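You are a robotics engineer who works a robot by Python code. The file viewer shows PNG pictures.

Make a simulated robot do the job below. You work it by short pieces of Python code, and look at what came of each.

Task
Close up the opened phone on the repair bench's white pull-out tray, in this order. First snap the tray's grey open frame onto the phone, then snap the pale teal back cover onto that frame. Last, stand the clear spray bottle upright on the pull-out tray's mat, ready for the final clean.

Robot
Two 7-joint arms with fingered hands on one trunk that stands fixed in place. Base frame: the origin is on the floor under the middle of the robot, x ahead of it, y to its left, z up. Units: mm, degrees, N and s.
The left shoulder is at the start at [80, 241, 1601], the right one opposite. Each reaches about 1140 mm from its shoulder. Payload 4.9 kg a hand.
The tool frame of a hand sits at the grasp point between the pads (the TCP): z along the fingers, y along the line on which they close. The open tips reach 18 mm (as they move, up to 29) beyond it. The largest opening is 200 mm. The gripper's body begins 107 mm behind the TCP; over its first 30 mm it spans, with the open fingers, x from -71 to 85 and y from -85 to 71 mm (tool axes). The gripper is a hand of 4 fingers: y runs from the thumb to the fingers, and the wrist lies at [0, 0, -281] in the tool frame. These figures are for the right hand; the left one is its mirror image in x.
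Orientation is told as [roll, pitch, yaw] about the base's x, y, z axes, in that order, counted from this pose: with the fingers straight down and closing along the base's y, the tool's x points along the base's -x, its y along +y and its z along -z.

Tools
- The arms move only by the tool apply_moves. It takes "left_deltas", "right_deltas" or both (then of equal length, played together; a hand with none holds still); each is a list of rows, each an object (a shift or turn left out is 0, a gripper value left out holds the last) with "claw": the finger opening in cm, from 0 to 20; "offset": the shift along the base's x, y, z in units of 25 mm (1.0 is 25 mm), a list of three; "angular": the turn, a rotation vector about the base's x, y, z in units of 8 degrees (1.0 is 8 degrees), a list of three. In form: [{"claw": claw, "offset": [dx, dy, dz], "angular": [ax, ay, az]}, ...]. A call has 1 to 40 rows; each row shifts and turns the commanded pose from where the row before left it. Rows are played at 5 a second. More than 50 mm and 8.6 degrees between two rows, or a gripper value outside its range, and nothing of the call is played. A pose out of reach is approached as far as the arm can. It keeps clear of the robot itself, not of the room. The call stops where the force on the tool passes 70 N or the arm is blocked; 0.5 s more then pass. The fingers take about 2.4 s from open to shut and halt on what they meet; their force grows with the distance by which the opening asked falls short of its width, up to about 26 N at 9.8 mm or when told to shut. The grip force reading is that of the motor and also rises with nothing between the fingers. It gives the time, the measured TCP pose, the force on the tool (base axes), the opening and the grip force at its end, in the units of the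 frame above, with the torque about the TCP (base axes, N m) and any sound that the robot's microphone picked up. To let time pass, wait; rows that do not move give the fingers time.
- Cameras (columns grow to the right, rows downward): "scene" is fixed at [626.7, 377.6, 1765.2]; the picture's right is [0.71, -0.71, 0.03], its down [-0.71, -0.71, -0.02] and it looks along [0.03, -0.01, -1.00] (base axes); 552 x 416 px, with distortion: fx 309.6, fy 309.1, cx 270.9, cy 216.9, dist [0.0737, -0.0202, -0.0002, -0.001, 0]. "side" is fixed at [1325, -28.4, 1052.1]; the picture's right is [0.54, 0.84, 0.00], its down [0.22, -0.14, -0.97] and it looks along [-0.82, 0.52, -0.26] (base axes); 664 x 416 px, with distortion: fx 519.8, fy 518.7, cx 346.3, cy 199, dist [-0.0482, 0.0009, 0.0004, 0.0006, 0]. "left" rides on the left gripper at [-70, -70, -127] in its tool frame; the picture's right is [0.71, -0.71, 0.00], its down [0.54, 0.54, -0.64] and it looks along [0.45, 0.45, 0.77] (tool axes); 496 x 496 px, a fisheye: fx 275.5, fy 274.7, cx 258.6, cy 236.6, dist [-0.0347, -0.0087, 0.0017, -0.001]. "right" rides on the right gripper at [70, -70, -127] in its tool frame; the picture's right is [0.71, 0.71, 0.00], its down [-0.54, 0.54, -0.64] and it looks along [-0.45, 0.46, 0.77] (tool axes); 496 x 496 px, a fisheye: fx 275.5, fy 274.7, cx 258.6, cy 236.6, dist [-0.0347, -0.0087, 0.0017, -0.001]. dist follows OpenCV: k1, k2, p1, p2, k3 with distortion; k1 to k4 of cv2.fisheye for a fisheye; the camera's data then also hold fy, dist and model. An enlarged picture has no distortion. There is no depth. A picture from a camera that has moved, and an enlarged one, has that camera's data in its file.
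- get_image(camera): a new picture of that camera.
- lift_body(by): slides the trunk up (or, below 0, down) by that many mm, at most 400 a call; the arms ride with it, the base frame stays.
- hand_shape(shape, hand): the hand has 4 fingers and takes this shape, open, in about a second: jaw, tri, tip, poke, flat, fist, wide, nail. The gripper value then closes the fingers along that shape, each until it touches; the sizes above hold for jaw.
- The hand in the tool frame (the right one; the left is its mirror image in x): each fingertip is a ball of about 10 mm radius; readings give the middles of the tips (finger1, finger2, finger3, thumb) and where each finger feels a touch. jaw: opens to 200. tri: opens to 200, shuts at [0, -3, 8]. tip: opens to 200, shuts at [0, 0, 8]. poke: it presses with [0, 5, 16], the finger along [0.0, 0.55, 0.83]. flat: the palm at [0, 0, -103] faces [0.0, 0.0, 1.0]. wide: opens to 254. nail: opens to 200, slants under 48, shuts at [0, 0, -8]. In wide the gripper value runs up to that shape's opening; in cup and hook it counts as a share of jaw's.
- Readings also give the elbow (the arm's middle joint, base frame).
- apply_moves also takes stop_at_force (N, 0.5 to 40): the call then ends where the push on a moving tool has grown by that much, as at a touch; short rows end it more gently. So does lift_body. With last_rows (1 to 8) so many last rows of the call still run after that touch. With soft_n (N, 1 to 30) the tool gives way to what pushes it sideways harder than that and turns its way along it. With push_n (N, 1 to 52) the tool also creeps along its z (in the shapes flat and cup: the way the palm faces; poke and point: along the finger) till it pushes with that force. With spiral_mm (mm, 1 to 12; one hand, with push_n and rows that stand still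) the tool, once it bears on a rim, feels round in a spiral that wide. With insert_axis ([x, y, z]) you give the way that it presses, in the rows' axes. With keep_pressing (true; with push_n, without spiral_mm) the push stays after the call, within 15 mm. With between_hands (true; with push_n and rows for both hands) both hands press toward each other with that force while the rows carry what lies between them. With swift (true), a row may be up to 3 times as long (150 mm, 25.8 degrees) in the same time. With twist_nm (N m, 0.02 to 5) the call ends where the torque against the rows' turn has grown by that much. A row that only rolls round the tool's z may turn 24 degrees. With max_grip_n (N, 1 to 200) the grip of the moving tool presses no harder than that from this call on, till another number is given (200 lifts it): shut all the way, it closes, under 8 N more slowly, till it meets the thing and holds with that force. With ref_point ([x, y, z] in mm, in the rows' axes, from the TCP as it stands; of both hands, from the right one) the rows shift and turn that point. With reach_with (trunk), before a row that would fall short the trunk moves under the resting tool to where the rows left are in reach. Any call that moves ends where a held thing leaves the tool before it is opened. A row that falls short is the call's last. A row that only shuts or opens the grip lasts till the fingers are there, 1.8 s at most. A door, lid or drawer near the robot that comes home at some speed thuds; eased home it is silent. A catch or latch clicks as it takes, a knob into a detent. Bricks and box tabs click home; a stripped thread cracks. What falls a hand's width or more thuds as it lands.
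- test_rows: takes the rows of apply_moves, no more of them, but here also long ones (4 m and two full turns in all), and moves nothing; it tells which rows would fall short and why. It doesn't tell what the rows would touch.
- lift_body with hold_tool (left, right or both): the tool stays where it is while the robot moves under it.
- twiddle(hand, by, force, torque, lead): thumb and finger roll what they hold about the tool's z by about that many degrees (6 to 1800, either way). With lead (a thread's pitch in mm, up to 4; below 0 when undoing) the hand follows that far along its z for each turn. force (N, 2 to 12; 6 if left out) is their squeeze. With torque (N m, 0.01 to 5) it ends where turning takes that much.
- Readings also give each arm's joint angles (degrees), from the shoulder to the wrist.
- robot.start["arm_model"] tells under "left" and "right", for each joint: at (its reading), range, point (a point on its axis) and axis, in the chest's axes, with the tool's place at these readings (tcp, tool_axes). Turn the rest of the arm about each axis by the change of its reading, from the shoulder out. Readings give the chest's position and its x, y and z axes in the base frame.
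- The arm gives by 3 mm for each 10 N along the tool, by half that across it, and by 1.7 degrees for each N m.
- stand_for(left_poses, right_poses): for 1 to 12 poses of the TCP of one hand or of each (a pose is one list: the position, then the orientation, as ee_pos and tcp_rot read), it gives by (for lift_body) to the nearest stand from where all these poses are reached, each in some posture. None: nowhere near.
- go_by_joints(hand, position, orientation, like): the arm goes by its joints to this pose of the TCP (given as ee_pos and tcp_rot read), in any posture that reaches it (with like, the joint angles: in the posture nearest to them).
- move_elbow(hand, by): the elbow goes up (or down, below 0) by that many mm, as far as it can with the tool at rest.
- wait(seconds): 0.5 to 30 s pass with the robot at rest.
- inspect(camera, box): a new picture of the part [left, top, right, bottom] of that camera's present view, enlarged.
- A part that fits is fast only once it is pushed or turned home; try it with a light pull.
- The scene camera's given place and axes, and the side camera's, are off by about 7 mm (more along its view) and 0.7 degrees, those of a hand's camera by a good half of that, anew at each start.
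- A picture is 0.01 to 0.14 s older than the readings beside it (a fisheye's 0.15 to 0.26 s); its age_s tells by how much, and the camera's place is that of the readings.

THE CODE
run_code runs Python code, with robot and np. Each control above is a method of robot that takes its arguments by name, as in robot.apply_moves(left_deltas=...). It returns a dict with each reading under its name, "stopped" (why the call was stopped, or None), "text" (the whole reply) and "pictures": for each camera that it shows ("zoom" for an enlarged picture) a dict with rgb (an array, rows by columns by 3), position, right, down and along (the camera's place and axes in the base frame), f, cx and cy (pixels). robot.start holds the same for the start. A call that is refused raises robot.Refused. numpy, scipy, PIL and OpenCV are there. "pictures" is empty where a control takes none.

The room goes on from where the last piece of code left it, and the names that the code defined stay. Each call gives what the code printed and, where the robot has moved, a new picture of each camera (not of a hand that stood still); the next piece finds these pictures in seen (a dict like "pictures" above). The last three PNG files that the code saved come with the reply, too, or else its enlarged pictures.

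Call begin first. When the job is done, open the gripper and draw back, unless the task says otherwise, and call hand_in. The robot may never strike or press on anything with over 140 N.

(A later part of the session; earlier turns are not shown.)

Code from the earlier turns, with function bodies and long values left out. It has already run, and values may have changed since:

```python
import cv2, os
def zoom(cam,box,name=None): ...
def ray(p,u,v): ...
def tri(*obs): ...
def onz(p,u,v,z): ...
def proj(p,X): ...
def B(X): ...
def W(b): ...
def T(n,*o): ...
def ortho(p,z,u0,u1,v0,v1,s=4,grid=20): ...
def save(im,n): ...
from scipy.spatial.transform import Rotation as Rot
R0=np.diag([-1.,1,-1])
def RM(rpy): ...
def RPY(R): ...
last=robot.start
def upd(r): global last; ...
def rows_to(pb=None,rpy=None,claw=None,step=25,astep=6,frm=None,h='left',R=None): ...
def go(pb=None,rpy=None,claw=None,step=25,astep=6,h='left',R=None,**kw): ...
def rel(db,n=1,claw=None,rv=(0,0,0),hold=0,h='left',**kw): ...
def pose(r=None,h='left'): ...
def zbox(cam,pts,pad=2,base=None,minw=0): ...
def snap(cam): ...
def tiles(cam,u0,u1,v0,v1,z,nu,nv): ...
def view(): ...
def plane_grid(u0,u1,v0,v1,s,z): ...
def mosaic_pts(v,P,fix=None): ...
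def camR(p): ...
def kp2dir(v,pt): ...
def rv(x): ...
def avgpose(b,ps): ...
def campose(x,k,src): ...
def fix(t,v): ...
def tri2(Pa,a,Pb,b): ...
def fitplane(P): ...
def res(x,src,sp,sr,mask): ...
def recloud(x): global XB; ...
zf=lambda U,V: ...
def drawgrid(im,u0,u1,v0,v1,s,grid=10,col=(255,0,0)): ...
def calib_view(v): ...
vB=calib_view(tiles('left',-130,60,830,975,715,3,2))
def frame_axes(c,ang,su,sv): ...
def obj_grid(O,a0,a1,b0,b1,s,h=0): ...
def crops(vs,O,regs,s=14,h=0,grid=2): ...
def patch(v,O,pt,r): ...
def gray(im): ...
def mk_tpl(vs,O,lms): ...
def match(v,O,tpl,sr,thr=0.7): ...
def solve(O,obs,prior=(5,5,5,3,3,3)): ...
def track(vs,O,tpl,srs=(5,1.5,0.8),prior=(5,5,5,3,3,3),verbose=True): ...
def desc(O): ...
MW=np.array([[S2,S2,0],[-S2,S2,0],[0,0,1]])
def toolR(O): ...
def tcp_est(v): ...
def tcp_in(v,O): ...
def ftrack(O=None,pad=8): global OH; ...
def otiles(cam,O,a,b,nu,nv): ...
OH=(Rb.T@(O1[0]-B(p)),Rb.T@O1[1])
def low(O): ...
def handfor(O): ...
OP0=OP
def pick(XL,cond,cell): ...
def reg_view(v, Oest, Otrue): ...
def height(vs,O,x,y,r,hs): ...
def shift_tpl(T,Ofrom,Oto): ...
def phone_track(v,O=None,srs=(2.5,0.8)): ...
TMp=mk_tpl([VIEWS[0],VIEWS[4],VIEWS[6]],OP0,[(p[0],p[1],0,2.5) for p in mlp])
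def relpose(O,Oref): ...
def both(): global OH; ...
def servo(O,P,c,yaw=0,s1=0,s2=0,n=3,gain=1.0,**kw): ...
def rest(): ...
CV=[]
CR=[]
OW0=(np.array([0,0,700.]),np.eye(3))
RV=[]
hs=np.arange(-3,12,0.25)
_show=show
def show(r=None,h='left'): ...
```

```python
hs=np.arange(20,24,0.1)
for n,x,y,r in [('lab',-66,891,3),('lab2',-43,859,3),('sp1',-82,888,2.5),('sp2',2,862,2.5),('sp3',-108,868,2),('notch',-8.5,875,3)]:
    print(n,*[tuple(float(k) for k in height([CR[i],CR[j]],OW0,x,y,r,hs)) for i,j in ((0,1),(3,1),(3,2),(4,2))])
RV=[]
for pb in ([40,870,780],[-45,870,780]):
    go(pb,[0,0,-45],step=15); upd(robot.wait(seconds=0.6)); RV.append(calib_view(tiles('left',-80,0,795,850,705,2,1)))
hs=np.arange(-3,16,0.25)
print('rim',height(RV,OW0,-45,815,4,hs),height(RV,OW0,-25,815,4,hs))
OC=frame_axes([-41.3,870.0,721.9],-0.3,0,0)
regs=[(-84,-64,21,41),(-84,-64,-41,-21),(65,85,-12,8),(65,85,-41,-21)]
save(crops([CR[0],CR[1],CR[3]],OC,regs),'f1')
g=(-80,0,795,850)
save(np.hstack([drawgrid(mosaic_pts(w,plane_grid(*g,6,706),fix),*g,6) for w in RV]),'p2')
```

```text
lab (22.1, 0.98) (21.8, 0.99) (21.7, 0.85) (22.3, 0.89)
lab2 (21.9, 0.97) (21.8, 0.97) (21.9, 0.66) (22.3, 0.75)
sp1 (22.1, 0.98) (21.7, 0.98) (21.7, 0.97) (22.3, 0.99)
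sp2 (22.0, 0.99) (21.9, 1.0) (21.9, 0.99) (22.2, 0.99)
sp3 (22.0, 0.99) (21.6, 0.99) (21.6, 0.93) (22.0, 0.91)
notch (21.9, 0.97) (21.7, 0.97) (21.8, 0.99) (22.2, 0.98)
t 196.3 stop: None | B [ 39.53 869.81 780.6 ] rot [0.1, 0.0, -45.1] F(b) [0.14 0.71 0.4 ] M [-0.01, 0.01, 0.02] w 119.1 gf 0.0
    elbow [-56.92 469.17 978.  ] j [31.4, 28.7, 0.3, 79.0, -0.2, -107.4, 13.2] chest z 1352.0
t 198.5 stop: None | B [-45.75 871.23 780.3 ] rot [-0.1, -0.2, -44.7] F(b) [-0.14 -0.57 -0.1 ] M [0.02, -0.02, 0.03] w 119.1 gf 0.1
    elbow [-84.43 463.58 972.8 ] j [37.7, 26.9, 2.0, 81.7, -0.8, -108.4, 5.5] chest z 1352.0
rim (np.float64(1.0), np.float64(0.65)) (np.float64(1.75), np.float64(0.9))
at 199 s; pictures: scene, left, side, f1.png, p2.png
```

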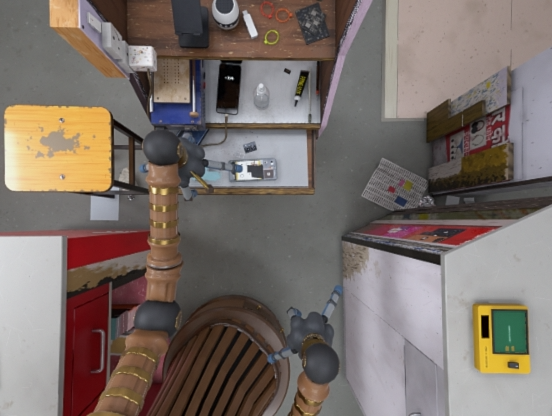

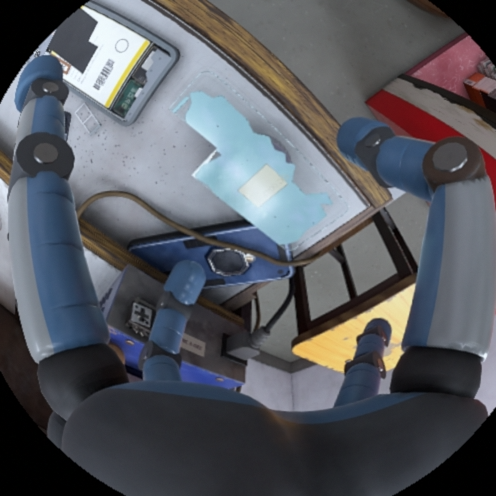

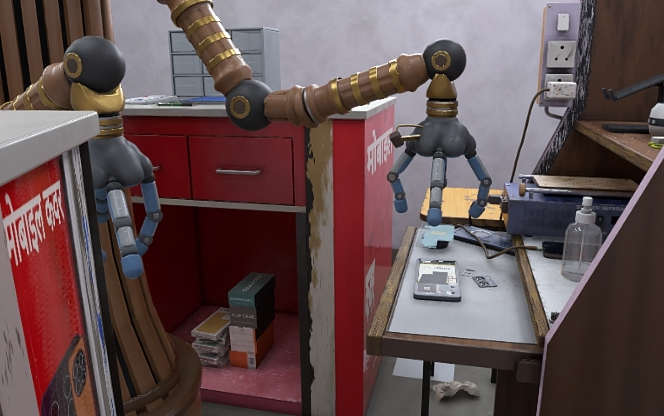

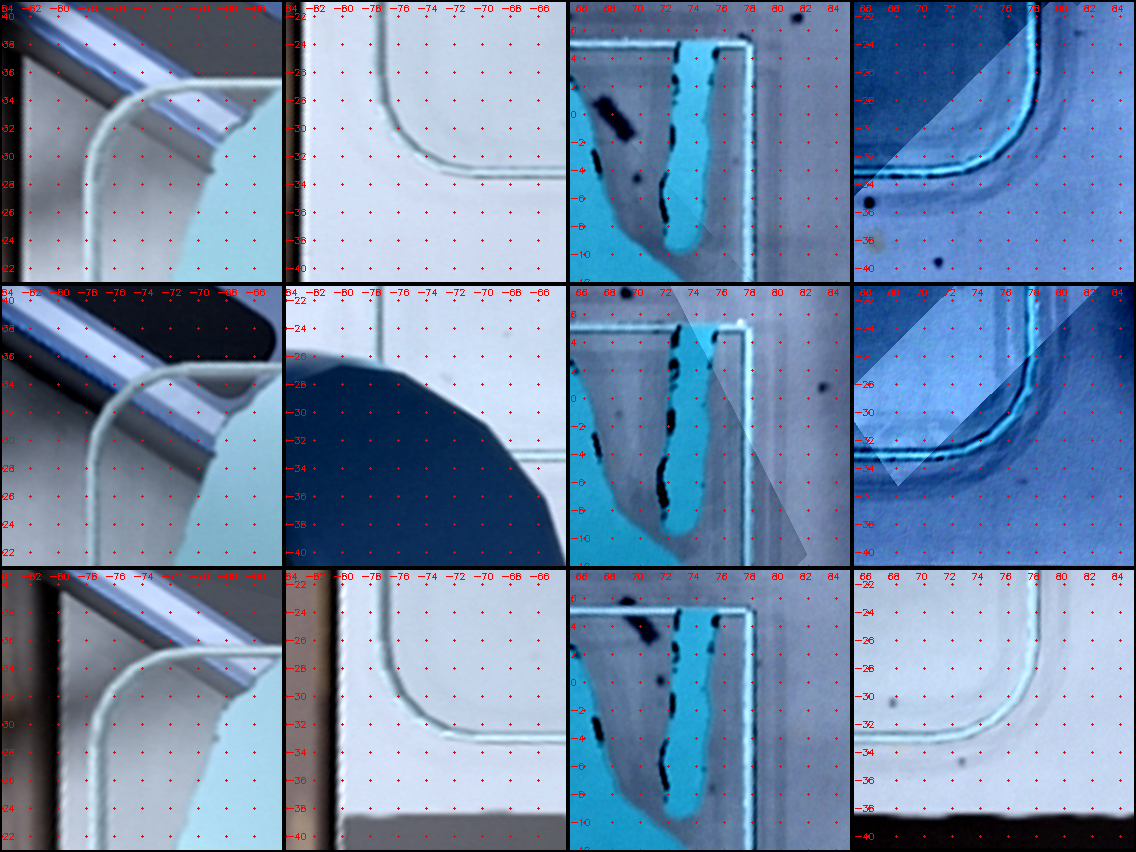

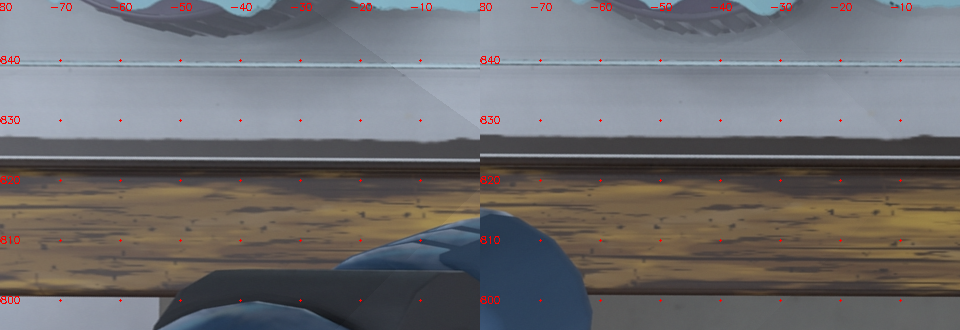

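```python
OC=(OC[0]+OC[1]@np.array([0.2,1.15,0]),OC[1]); OC0=OC; print(desc(OC))
g=(-85,85,-42,42); im=mosaic_pts(CR[0],obj_grid(OC,*g,6),fix)
LMC=[(-24.3,20,0,3),(-1.7,19.8,0,3),(-24.2,-11.3,0,3),(-1,-11.3,0,3),(-18,-8,0,3),(-18,-1,0,3),(-18,6,0,3),(-40,16.6,0,2),(-55,15.4,0,2),(-67.3,-2.5,0,1.5),(43.3,-8,0,2),(10.5,-3.6,0,1.5),(-43,29,0,1.5),
     (33,5.2,0,2),(-40.5,-14.5,0,2.5),(-25,-14.7,0,2.5),(-56.5,-18,0,2.5),(22,-21.8,0,2.5),(56,-25.5,0,2.5),(72,-13,0,2.5),(73,1,0,2.5),(-63,-25,0,2.5),(-52,-27.5,0,2.5)]
im=drawgrid(im,*g,6)
for x,y,h,r in LMC: cv2.rectangle(im,(int((x-r+85)*6),int((42-y-r)*6)),(int((x+r+85)*6),int((42-y+r)*6)),(0,0,255),1)
save(im,'p1')
TC=mk_tpl([CR[0]],OC,LMC)
more=[reg_view(w,track(w,OC,TC,srs=(2,0.8),prior=(1,1,1,0.2,0.2,0.5)),OC) for w in (CR[1],CR[3])]
TC=mk_tpl([CR[0]]+more,OC,LMC)
gp=OC[0]+OC[1]@np.array([-5,0,8.5])
go(gp+[0,0,22],R=toolR(OC),claw=79,step=10)
def ctrack(O=None,srs=(4,1.5,0.8)):
    global OH
    upd(robot.wait(seconds=0.6))
    if O is None:
        p,R=pose(); O=(B(p)+MW.T@R@OH[0], MW.T@R@OH[1])
    v=calib_view(otiles('left',O,86,42,3,1)); O=track(v,O,TC,srs=srs)
    p,R=tcp_est(v); Rb=MW.T@R; OH=(Rb.T@(O[0]-B(p)),Rb.T@O[1])
    print('  in hand',OH[0],np.degrees(Rot.from_matrix(OH[1]@R0).as_rotvec()))
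    return v,O
v,O=ctrack(OC); t,_=tcp_in(v,O); print(t, last['left_fingertips'])
rel(O[1]@(np.array([-5,0,8.5])-t),n=8,stop_at_force=2)
v,O=ctrack(OC); t,_=tcp_in(v,O); print(t, last['left_fingertips'])
save(zoom('side',[390,205,490,275])['rgb'],'p3')
```

```text
c=[-41.09 871.15 721.9 ] yaw=-0.30 slope_e1=0.00 slope_e2=-0.00
  n 21 inl 20 med 0.034 xrange -67.3 73.0 c=[-41.09 871.22 721.68] yaw=-0.31 slope_e1=0.01 slope_e2=-0.07
  n 23 inl 23 med 0.016 xrange -67.3 73.0 c=[-41.14 871.25 721.66] yaw=-0.30 slope_e1=0.01 slope_e2=-0.13
t 200.2 stop: None | B [-45.96 870.73 752.5 ] rot [-0.2, 0.0, -45.2] F(b) [-0.07 -0.21  0.  ] M [-0.01, -0.01, 0.01] w 86.4 gf 0.1
    elbow [-85.49 460.4  968.4 ] j [37.6, 26.2, 2.0, 78.9, -0.9, -105.1, 5.1] chest z 1352.0
  n 19 inl 19 med 0.016 xrange -67.3 73.0 c=[-41.33 870.1  722.16] yaw=-0.34 slope_e1=0.01 slope_e2=0.08
  in hand [-5.22  0.06 30.38] [-0.22 -0.04  0.16]
[-5.2   0.04 30.38] [[-142.2, -0.4, -10.2], [0.9, 48.5, 8.1], [141.0, 0.2, -7.3], [0.5, -48.8, 7.8]]
t 203.1 stop: None | B [-45.33 870.66 730.5 ] rot [-0.2, 0.0, -45.2] F(b) [ 0.14 -0.14 -0.3 ] M [0.03, -0.03, 0.0] w 77.1 gf 0.1
    elbow [-86.13 455.38 969.3 ] j [37.6, 25.8, 2.1, 76.5, -0.9, -102.2, 5.2] chest z 1352.0
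  n 23 inl 22 med 0.020 xrange -67.3 73.0 c=[-40.65 870.59 722.23] yaw=-0.38 slope_e1=0.09 slope_e2=0.02
  in hand [-4.87 -0.31  8.35] [-0.21 -0.08  0.17]
[-4.86  0.32  8.36] [[-146.1, 0.6, -13.1], [0.0, 50.0, 7.2], [143.3, -0.7, -10.2], [0.4, -49.1, 9.8]]
at 204 s; pictures: scene, left, side, p1.png, p3.png
```

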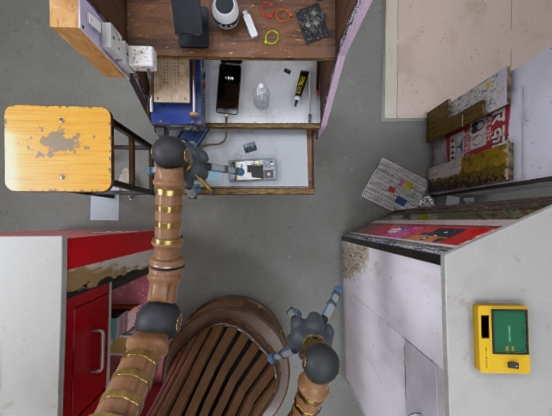

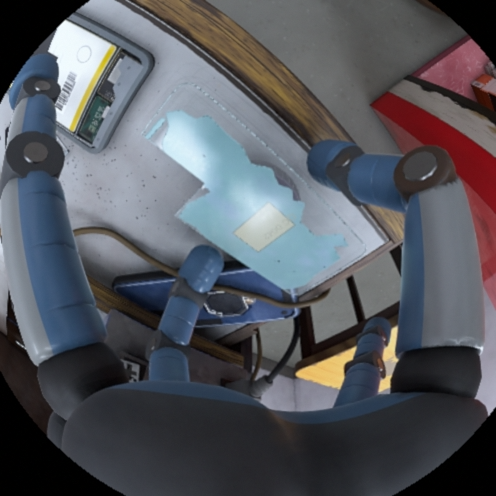

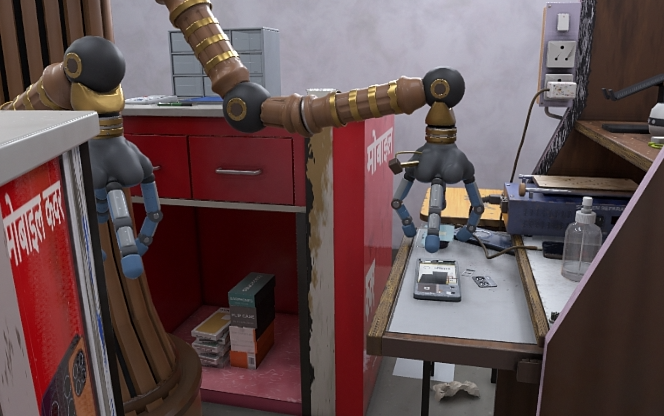

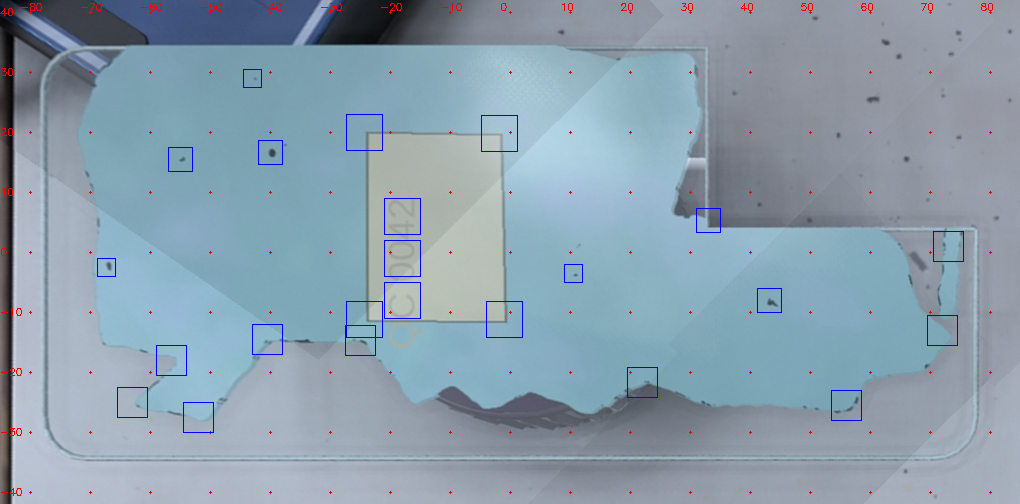

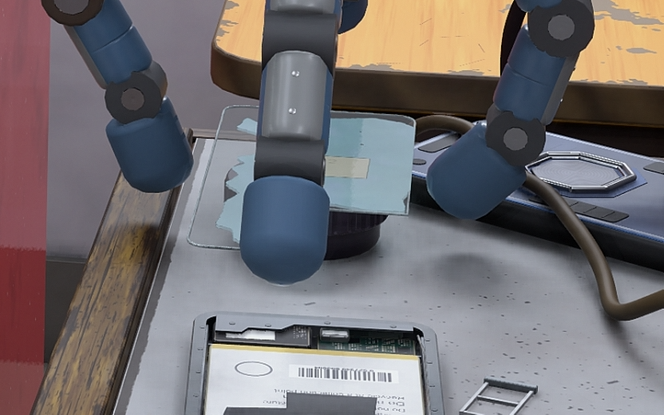

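```python
r=upd(robot.apply_moves(left_deltas=[{'claw':c} for c in (7.4,7.1,6.8,6.5,6.2,6.0)]+[{}]*4,max_grip_n=8)); show(); print(r['left_fingertips'])
v,O=ctrack()
rel([0,0,5],n=4); v,O=ctrack()
save(zoom('side',[390,205,490,275])['rgb'],'p3')
```

```text
t 206.2 stop: None | B [-44.69 870.31 731.6 ] rot [-0.2, 0.0, -45.2] F(b) [-0.21  1.2   2.  ] M [0.0, 0.0, -0.01] w 66.9 gf 7.2
    left_touch: [-, [0.6, 34.1, 8.6], -, [-0.3, -33.6, 10.5]]
    elbow [-83.44 457.36 966.  ] j [37.6, 25.8, 2.1, 76.5, -0.9, -102.3, 5.2] chest z 1352.0
[[-116.7, 0.5, 5.9], [0.8, 40.4, 7.3], [125.0, -0.4, 2.8], [0.0, -41.2, 6.5]]
  n 22 inl 21 med 0.030 xrange -67.3 73.0 c=[-40.54 870.59 722.09] yaw=-0.41 slope_e1=0.09 slope_e2=-0.01
  in hand [-4.87 -0.04  9.14] [-0.16 -0.11  0.17]
t 208.1 stop: None | B [-47.09 869.88 736.5 ] rot [-0.1, 0.0, -45.2] F(b) [0.28 0.71 2.9 ] M [-0.02, -0.03, 0.05] w 60.2 gf 5.4
    left_touch: [-, [1.7, 34.3, 14.8], -, [0.2, -34.6, 15.0]]
    elbow [-86.13 455.94 968.8 ] j [37.5, 25.8, 2.1, 77.3, -0.9, -103.0, 5.2] chest z 1352.5
  n 21 inl 20 med 0.025 xrange -67.3 73.0 c=[-42.25 869.02 722.3 ] yaw=-0.30 slope_e1=0.09 slope_e2=0.04
  in hand [-4.71 -1.48 14.8 ] [-0.2  -0.11  0.07]
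at 209 s; pictures: scene, left, side, p3.png
```

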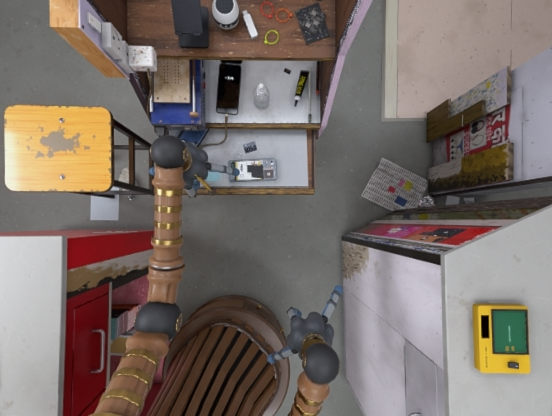

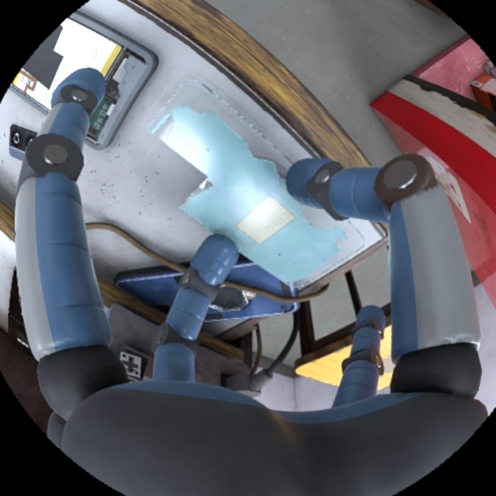

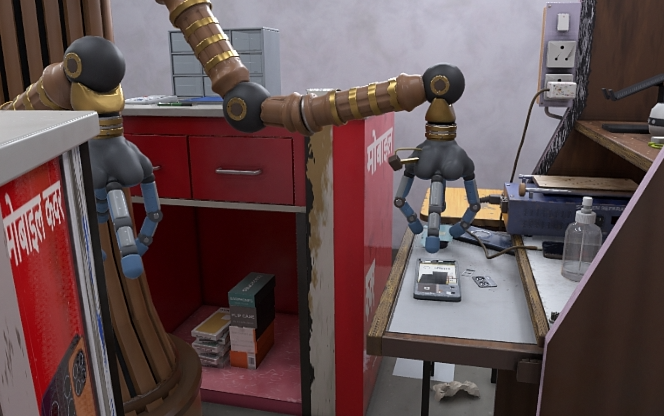

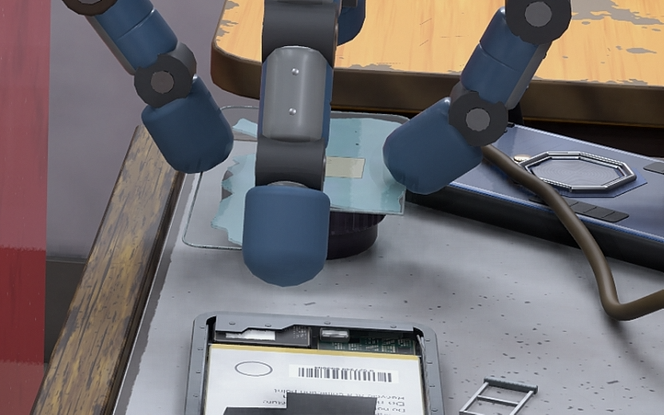

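```python
r=upd(robot.apply_moves(left_deltas=[{'claw':c} for c in (6.4,6.8,7.2,7.6,8.0)]+[{}]*3)); show()
v,O=ctrack(O); t,_=tcp_in(v,O); print(t)
rel(O[1]@(np.array([-6.5,0,3.8])-t),n=8,stop_at_force=2)
v,O=ctrack(O); t,_=tcp_in(v,O); print(t, last['left_fingertips'])
r=upd(robot.apply_moves(left_deltas=[{'claw':c} for c in (7.5,7.1,6.8,6.5)]+[{}]*4,max_grip_n=5)); show(); print(r['left_fingertips'])
v,O=ctrack(O)
save(zoom('side',[400,215,480,265])['rgb'],'p3')
```

```text
t 211.0 stop: None | B [-44.97 869.18 736.5 ] rot [-0.2, 0.0, -45.2] F(b) [ 0.78 -1.48 -0.4 ] M [-0.02, 0.0, 0.01] w 80.5 gf 0.0
    elbow [-82.24 456.72 969.5 ] j [37.5, 25.8, 2.1, 77.2, -0.9, -102.9, 5.2] chest z 1352.4
  n 23 inl 22 med 0.021 xrange -67.3 73.0 c=[-39.89 862.48 722.99] yaw=-3.39 slope_e1=0.06 slope_e2=-0.00
  in hand [-6.09 -7.46 13.28] [-0.19 -0.1   3.16]
[-6.46  7.16 13.26]
t 213.5 stop: None | B [-45.68 863.09 727.  ] rot [-0.2, 0.0, -45.2] F(b) [ 0.71 -0.71  0.8 ] M [0.0, -0.03, -0.03] w 80.4 gf 0.0
    elbow [-84.15 449.72 963.1 ] j [37.5, 24.7, 2.1, 77.5, -0.9, -102.2, 5.2] chest z 1352.4
  n 23 inl 22 med 0.019 xrange -67.3 73.0 c=[-40.06 862.82 722.29] yaw=-3.35 slope_e1=0.07 slope_e2=0.04
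  in hand [-6.67 -0.77  3.65] [-0.21 -0.08  3.16]
[-6.7   0.41  3.65] [[-146.2, -0.1, -12.6], [0.3, 49.0, 8.0], [146.8, -0.3, -13.0], [0.4, -49.7, 7.9]]
t 216.7 stop: stopped in row 8 (left hand): the held thing left the tool; the commanded pose is now the measured one | B [-45.68 863.24 727.3 ] rot [-0.2, 0.0, -45.2] F(b) [0.   0.14 0.  ] M [0.01, -0.01, 0.01] w 63.6 gf 0.0
    elbow [-84.15 449.72 963.1 ] j [37.5, 24.7, 2.1, 77.5, -0.9, -102.2, 5.2] chest z 1352.4
[[-146.2, -0.1, -12.6], [-1.1, 42.1, 8.7], [146.8, -0.3, -13.0], [0.1, -41.7, 8.7]]
  n 22 inl 22 med 0.028 xrange -67.3 73.0 c=[-41.05 868.4  725.72] yaw=-1.40 slope_e1=2.58 slope_e2=5.62
  in hand [-5.62  4.77  0.19] [-5.77 -2.64  1.09]
at 217 s; pictures: scene, left, side, p3.png
```

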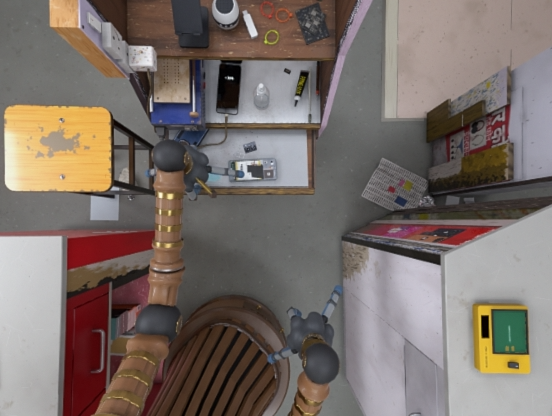

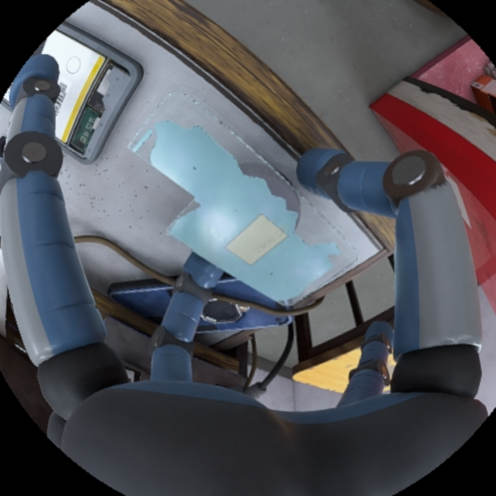

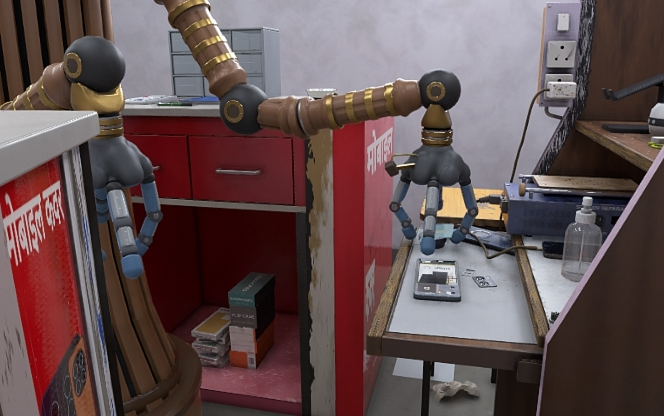

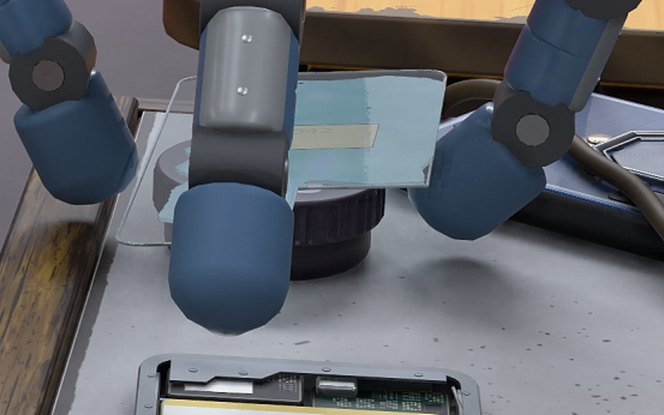

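```python
r=upd(robot.apply_moves(left_deltas=[{'claw':c/10} for c in np.linspace(66,86,14)]+[{}]*3)); show()
v,O=ctrack((O[0]-[0,2,3],frame_axes([0,0,0],-1.5,0,0)[1]),srs=(8,3,1,0.8)); t,_=tcp_in(v,O); print(t)
hs=np.arange(0,22,0.25)
g=(-150,-40,880,960)
def hmap(vs,g,step=6,r=3):
    out=[]
    for u in np.arange(g[0]+r,g[1]-r,step):
        for w_ in np.arange(g[2]+r,g[3]-r,step):
            pass
for h in (4,8,12):
    pass
ims=[np.hstack([drawgrid(mosaic_pts(w,plane_grid(-135,-55,885,945,5,700+h),fix),-135,-55,885,945,5) for w in (CR[0],CR[1])]) for h in (8,11,14)]
save(np.vstack(ims),'p1')
save(zoom('side',[400,215,480,265])['rgb'],'p3')
```

```text
t 220.8 stop: None | B [-45.68 863.24 727.3 ] rot [-0.2, 0.0, -45.2] F(b) [-0.42 -0.57 -0.2 ] M [0.0, 0.03, 0.03] w 85.3 gf 0.2
    elbow [-84.15 449.72 963.1 ] j [37.5, 24.7, 2.1, 77.5, -0.9, -102.2, 5.2] chest z 1352.4
  n 23 inl 22 med 0.027 xrange -67.3 73.0 c=[-40.96 868.56 722.24] yaw=-1.30 slope_e1=0.11 slope_e2=0.06
  in hand [-5.71  4.94  3.73] [-0.23 -0.12  1.11]
[-5.61 -5.03  3.76]
at 221 s; pictures: scene, left, side, p1.png, p3.png
```

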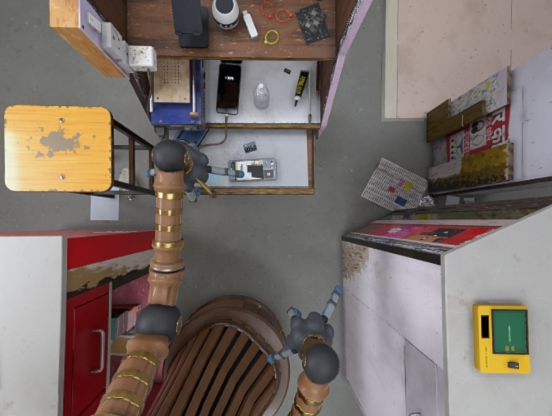

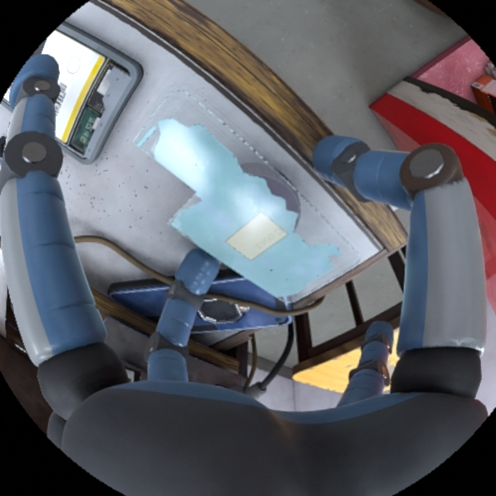

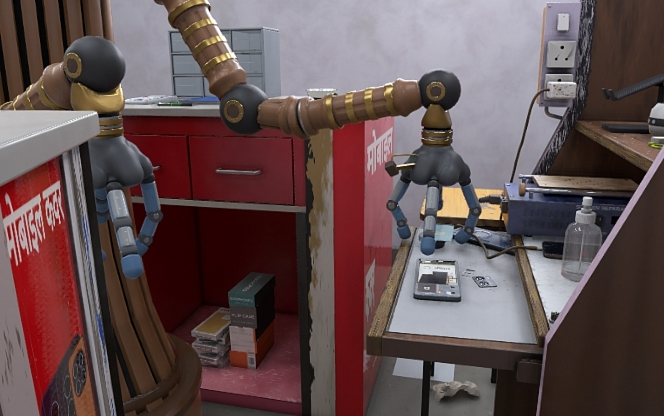

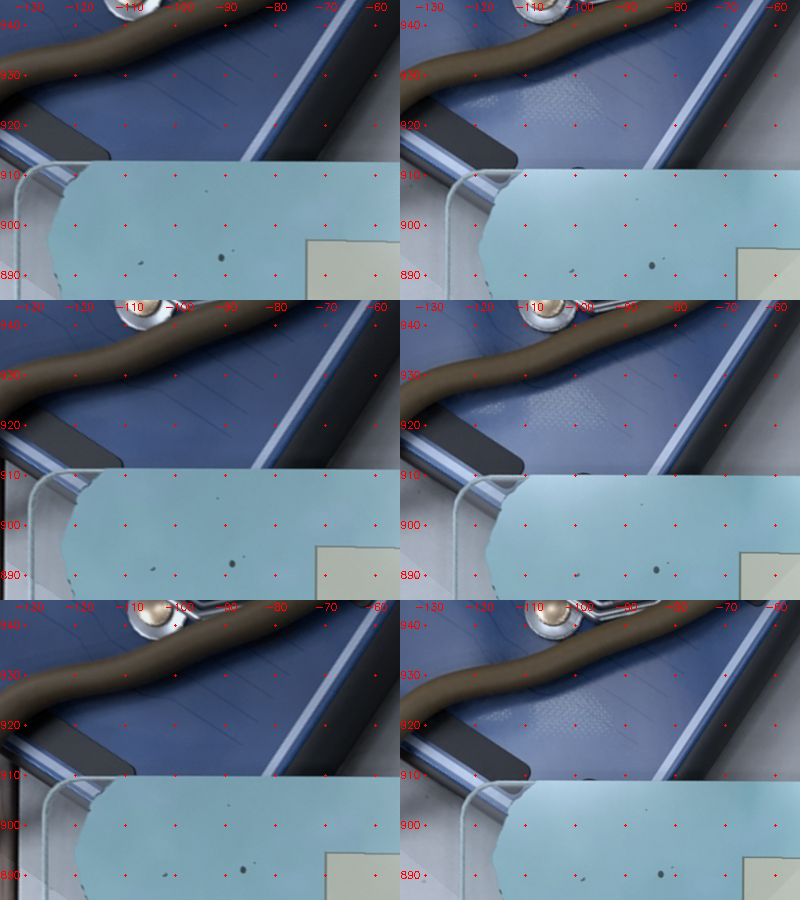

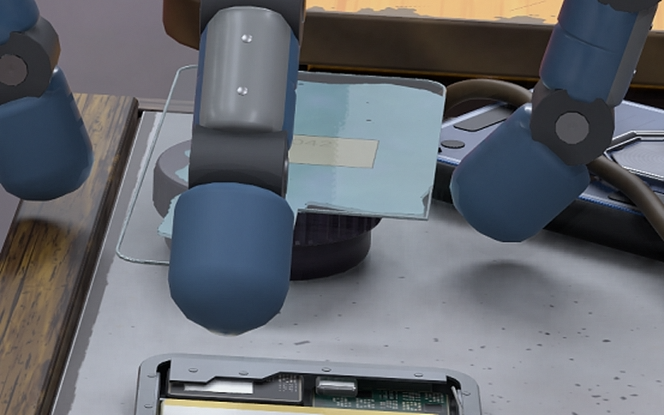

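```python
rel([0,4,0],n=2); rel([0,0,55],n=6)
r=upd(robot.hand_shape(shape='jaw',hand='left'))
RZ45=Rot.from_euler('z',45,degrees=True).as_matrix()
def diagR(O): return MW@(O[1]@RZ45)@R0
OCn=frame_axes([O[0][0],O[0][1],721.9],-1.3,0,0)
gp=OCn[0]+OCn[1]@np.array([-19,0,0]); print(RPY(diagR(OCn)))
go(gp+[0,0,55],R=diagR(OCn),claw=122,step=10,astep=5); upd(robot.wait(seconds=1)); 
go(gp+[0,0,32],R=diagR(OCn),step=8)
v,O=ctrack(OCn); t,Rr=tcp_in(v,O); print(t,last['left_fingertips'])
print('tips in cover frame',[ (t+Rr@np.array(f)).round(1) for f in last['left_fingertips']])
save(zoom('side',[390,195,490,275])['rgb'],'p3')
```

```text
t 222.2 stop: None | B [-45.18 867.83 725.8 ] rot [-0.2, 0.0, -45.2] F(b) [0.49 0.49 0.2 ] M [-0.01, 0.0, -0.02] w 85.3 gf 0.0
    elbow [-84.92 454.74 968.  ] j [37.5, 25.3, 2.1, 76.6, -0.9, -101.9, 5.2] chest z 1352.4
t 223.8 stop: None | B [-44.83 866.91 782.3 ] rot [-0.1, 0.0, -45.2] F(b) [-0.85  0.14 -0.2 ] M [0.01, -0.02, 0.0] w 85.3 gf 0.0
    elbow [-79.83 461.67 969.5 ] j [37.3, 26.4, 2.3, 82.7, -1.1, -108.9, 5.0] chest z 1352.4
[ 0.   0.  -1.3]
t 227.0 stop: None | B [-60.81 870.31 776.2 ] rot [0.1, 0.4, -1.4] F(b) [ 0.21  0.35 -0.3 ] M [0.02, -0.02, -0.02] w 122.1 gf 0.1
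    elbow [-70.07 461.95 972.9 ] j [32.3, 26.9, 11.5, 81.6, -5.6, -108.0, 44.3] chest z 1352.4
t 229.1 stop: None | B [-59.18 867.83 753.8 ] rot [-0.3, -0.3, -0.9] F(b) [ 0.07 -0.49  1.  ] M [-0.01, 0.02, -0.02] w 121.5 gf 0.1
    elbow [-68.59 456.23 971.4 ] j [32.1, 25.9, 12.0, 80.0, -5.1, -105.1, 44.8] chest z 1352.4
  n 23 inl 23 med 0.021 xrange -67.3 73.0 c=[-39.3  867.85 722.26] yaw=-1.21 slope_e1=0.08 slope_e2=-0.07
  in hand [-14.05 -14.02  31.06] [-0.05  0.3  45.32]
[-20.01  -0.17  30.96] [[-69.8, 0.4, 7.6], [-0.5, 69.4, 7.5], [70.6, -0.4, 7.9], [-0.1, -69.9, 8.2]]
tips in cover frame [array([28.8, 49.8, 23.7]), array([-69. ,  49. ,  23.3]), array([-69.3, -50.6,  22.8]), array([ 29.8, -49.2,  22.9])]
at 230 s; pictures: scene, left, side, p3.png
```

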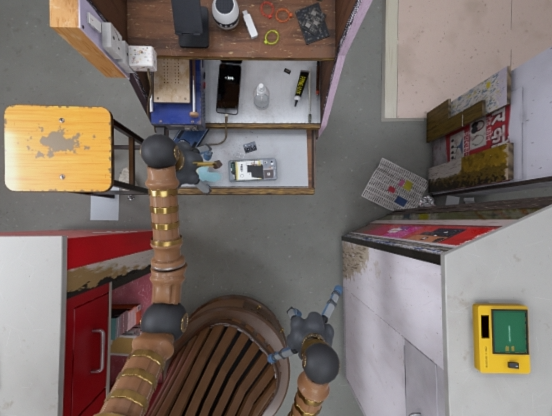

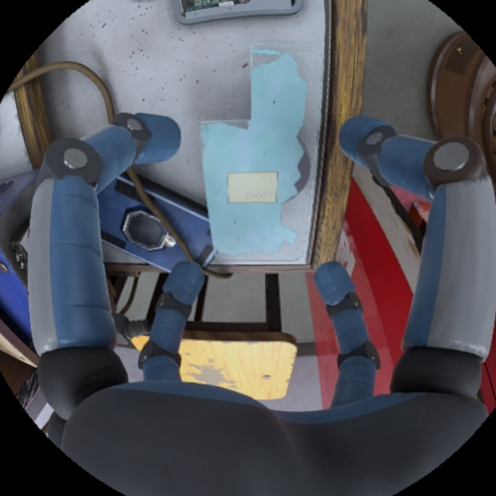

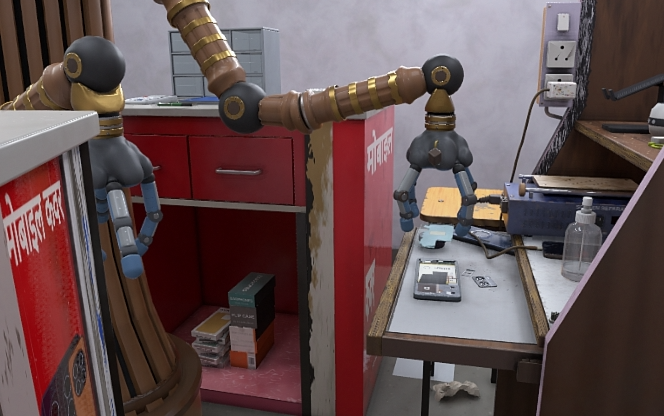

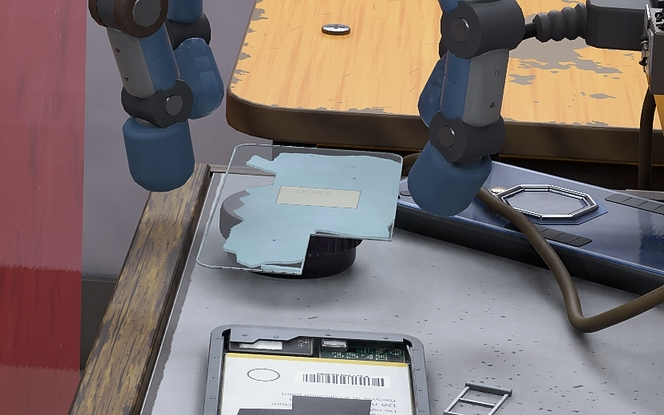

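```python
rel(O[1]@(np.array([-18,0,16])-t),n=6,stop_at_force=1.5)
v,O=ctrack(OCn); t,Rr=tcp_in(v,O); print(t)
rel(O[1]@(np.array([-18,0,9.3])-t),n=8,stop_at_force=1.5)
v,O=ctrack(OCn); t,Rr=tcp_in(v,O); print(t)
print('tips in cover frame',[ (t+Rr@np.array(f)).round(1) for f in last['left_fingertips']])
save(zoom('side',[400,215,480,265])['rgb'],'p3')
save(zoom('left',[130,90,400,330])['rgb'],'p2')
```

```text
t 231.4 stop: None | B [-57.7  868.61 739.6 ] rot [-0.3, -0.3, -0.9] F(b) [-0.07  0.49 -0.1 ] M [0.03, 0.03, 0.01] w 121.5 gf 0.0
    elbow [-70.64 454.17 965.5 ] j [32.0, 25.8, 12.0, 78.2, -5.0, -103.2, 45.1] chest z 1352.4
  n 22 inl 22 med 0.015 xrange -67.3 73.0 c=[-40.68 867.89 722.65] yaw=-1.19 slope_e1=0.07 slope_e2=-0.12
  in hand [-11.91 -13.22  16.6 ] [ 0.01  0.3  45.31]
[-17.85   0.8   16.52]
t 233.8 stop: None | B [-57.84 868.33 731.9 ] rot [-0.3, -0.3, -0.9] F(b) [ 0.14 -0.14 -0.1 ] M [0.0, -0.01, 0.0] w 121.5 gf 0.1
    elbow [-70.92 452.05 966.1 ] j [31.9, 25.5, 12.1, 77.6, -5.0, -102.3, 45.1] chest z 1352.4
  n 22 inl 22 med 0.013 xrange -67.3 73.0 c=[-40.86 868.4  722.45] yaw=-1.23 slope_e1=0.04 slope_e2=-0.09
  in hand [-12.64 -12.36   9.19] [-0.03  0.31 45.3 ]
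[-17.72  -0.31   9.1 ]
tips in cover frame [array([31.1, 49.6,  1.8]), array([-66.7,  48.9,   1.4]), array([-67.1, -50.8,   0.9]), array([ 32.1, -49.4,   1.1])]
at 234 s; pictures: scene, left, side, p3.png, p2.png
```

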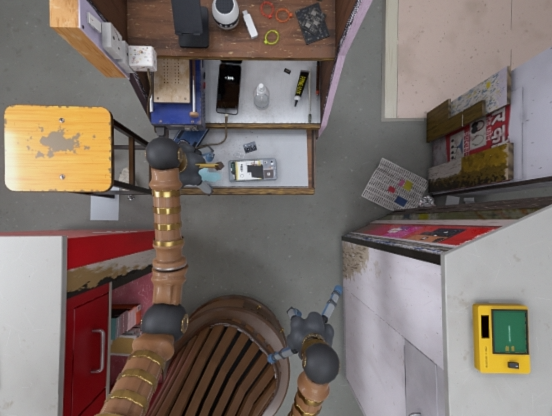

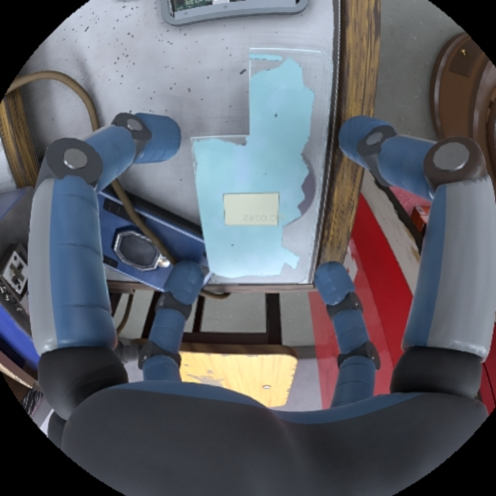

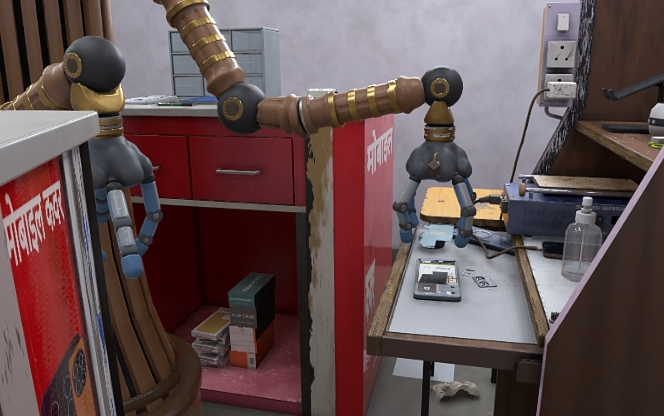

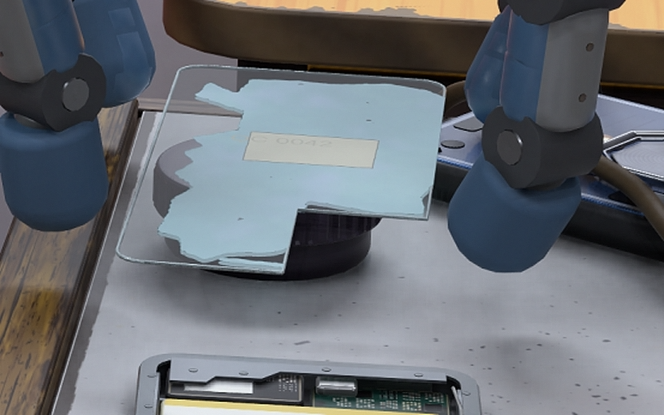

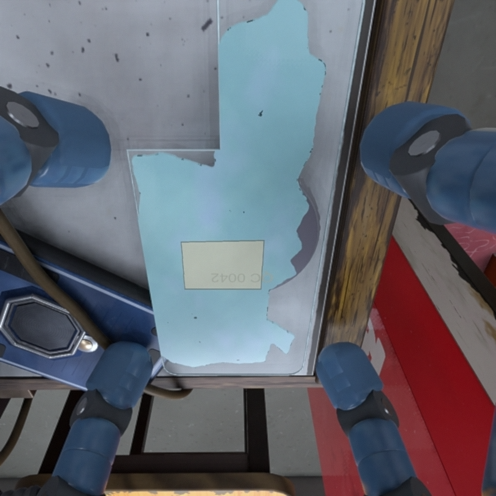

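```python
r=upd(robot.apply_moves(left_deltas=[{'claw':11.7}]+[{}]*2)); show()
rel([0,-1.5,0],n=12,rv=[0,0,12],ref_point=W([10.5,-2.7,0]).tolist(),stop_at_force=2)
v,O=ctrack(frame_axes([-40.8,868,722],8,0,0),srs=(7,2,0.8)); t,Rr=tcp_in(v,O); print(t)
print('tips in cover frame',[ (t+Rr@np.array(f)).round(1) for f in last['left_fingertips']])
save(zoom('side',[400,215,480,265])['rgb'],'p3')
```

```text
t 235.4 stop: None | B [-57.84 868.33 732.  ] rot [-0.3, -0.3, -0.9] F(b) [ 0.14 -0.85 -0.6 ] M [-0.04, -0.01, 0.0] w 116.7 gf 0.1
    elbow [-70.92 452.05 966.1 ] j [31.9, 25.5, 12.1, 77.6, -5.0, -102.3, 45.1] chest z 1352.4
t 238.2 stop: None | B [-58.27 863.66 731.2 ] rot [-0.2, -0.2, 10.9] F(b) [ 0.21 -1.77  0.5 ] M [-0.03, 0.02, 0.0] w 116.8 gf 0.1
    elbow [-65.76 450.57 964.8 ] j [30.2, 25.1, 14.4, 78.5, -5.9, -102.4, 56.2] chest z 1352.4
  n 22 inl 21 med 0.019 xrange -67.3 73.0 c=[-40.03 867.25 722.46] yaw=7.10 slope_e1=-0.05 slope_e2=-0.10
  in hand [-13.2  -12.85   8.85] [ 0.03  0.37 48.7 ]
[-18.41  -1.46   8.75]
tips in cover frame [array([26.6, 49.3,  1.1]), array([-69.9,  44.2,   0.6]), array([-63.1, -53. ,   0.3]), array([ 31.9, -46.6,   1.8])]
at 239 s; pictures: scene, left, side, p3.png
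```

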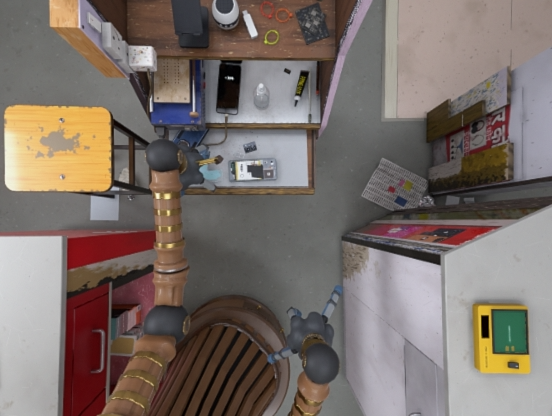

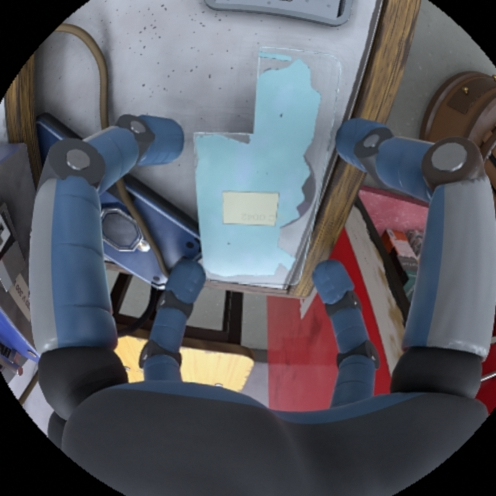

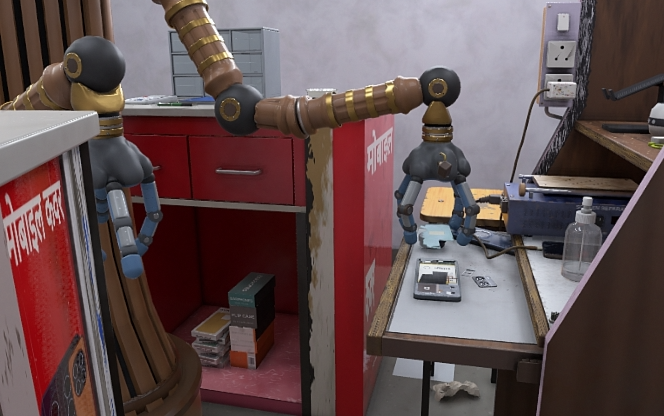

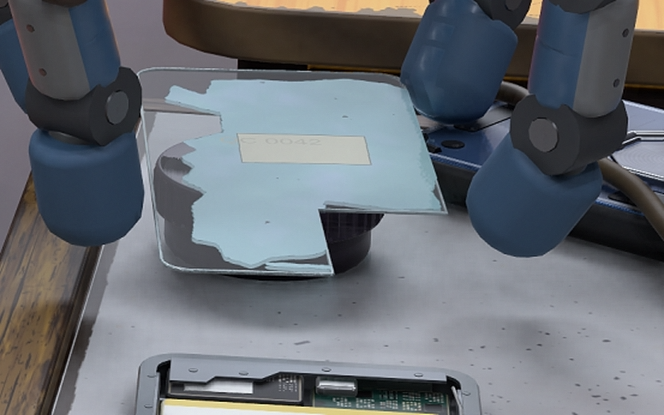

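```python
rel([0,-1,0],n=14,rv=[0,0,14],ref_point=W([10.5,0,0]).tolist(),stop_at_force=3)
v,O=ctrack(frame_axes([-40.5,868,722],21,0,0),srs=(7,2,0.8)); t,Rr=tcp_in(v,O); print(t)
print('tips in cover frame',[ (t+Rr@np.array(f)).round(1) for f in last['left_fingertips']])
save(zoom('side',[400,215,480,265])['rgb'],'p3')
w=calib_view(tiles('left',-160,40,800,960,711,2,2)); g=(-160,40,800,960)
im=drawgrid(mosaic_pts(w,plane_grid(*g,5,711),fix),*g,5)
for a,b in [(-19+49,49),(-19-49,49),(-19-49,-49),(-19+49,-49)]:
    q=O[0]+O[1]@np.array([a,b,0]); print(q); cv2.circle(im,(int((q[0]-g[0])*5),int((g[3]-q[1])*5)),55,(0,255,0),1)
save(im,'p1')
```

```text
t 242.1 stop: None | B [-57.56 859.28 731.7 ] rot [-0.2, -0.1, 24.8] F(b) [ 0.99  0.28 -0.5 ] M [0.01, 0.01, 0.02] w 116.8 gf 0.0
    elbow [-63.5  446.47 964.3 ] j [28.2, 24.7, 17.2, 79.3, -7.0, -102.7, 69.4] chest z 1352.4
  n 22 inl 21 med 0.020 xrange -67.3 73.0 c=[-40.43 868.84 722.15] yaw=21.83 slope_e1=-0.06 slope_e2=-0.18
  in hand [-15.11 -13.63   8.65] [-0.    0.31 47.92]
[-20.29  -2.09   8.55]
tips in cover frame [array([25.4, 48. ,  0.9]), array([-71.1,  44.2,   0.4]), array([-65.7, -53. ,   0.1]), array([ 29.5, -47.9,   1.6])]
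[-30.8  925.48 721.96]
[-121.78  889.04  722.07]
[-85.34 798.07 722.37]
[  5.63 834.5  722.26]
at 243 s; pictures: scene, left, side, p3.png, p1.png
```

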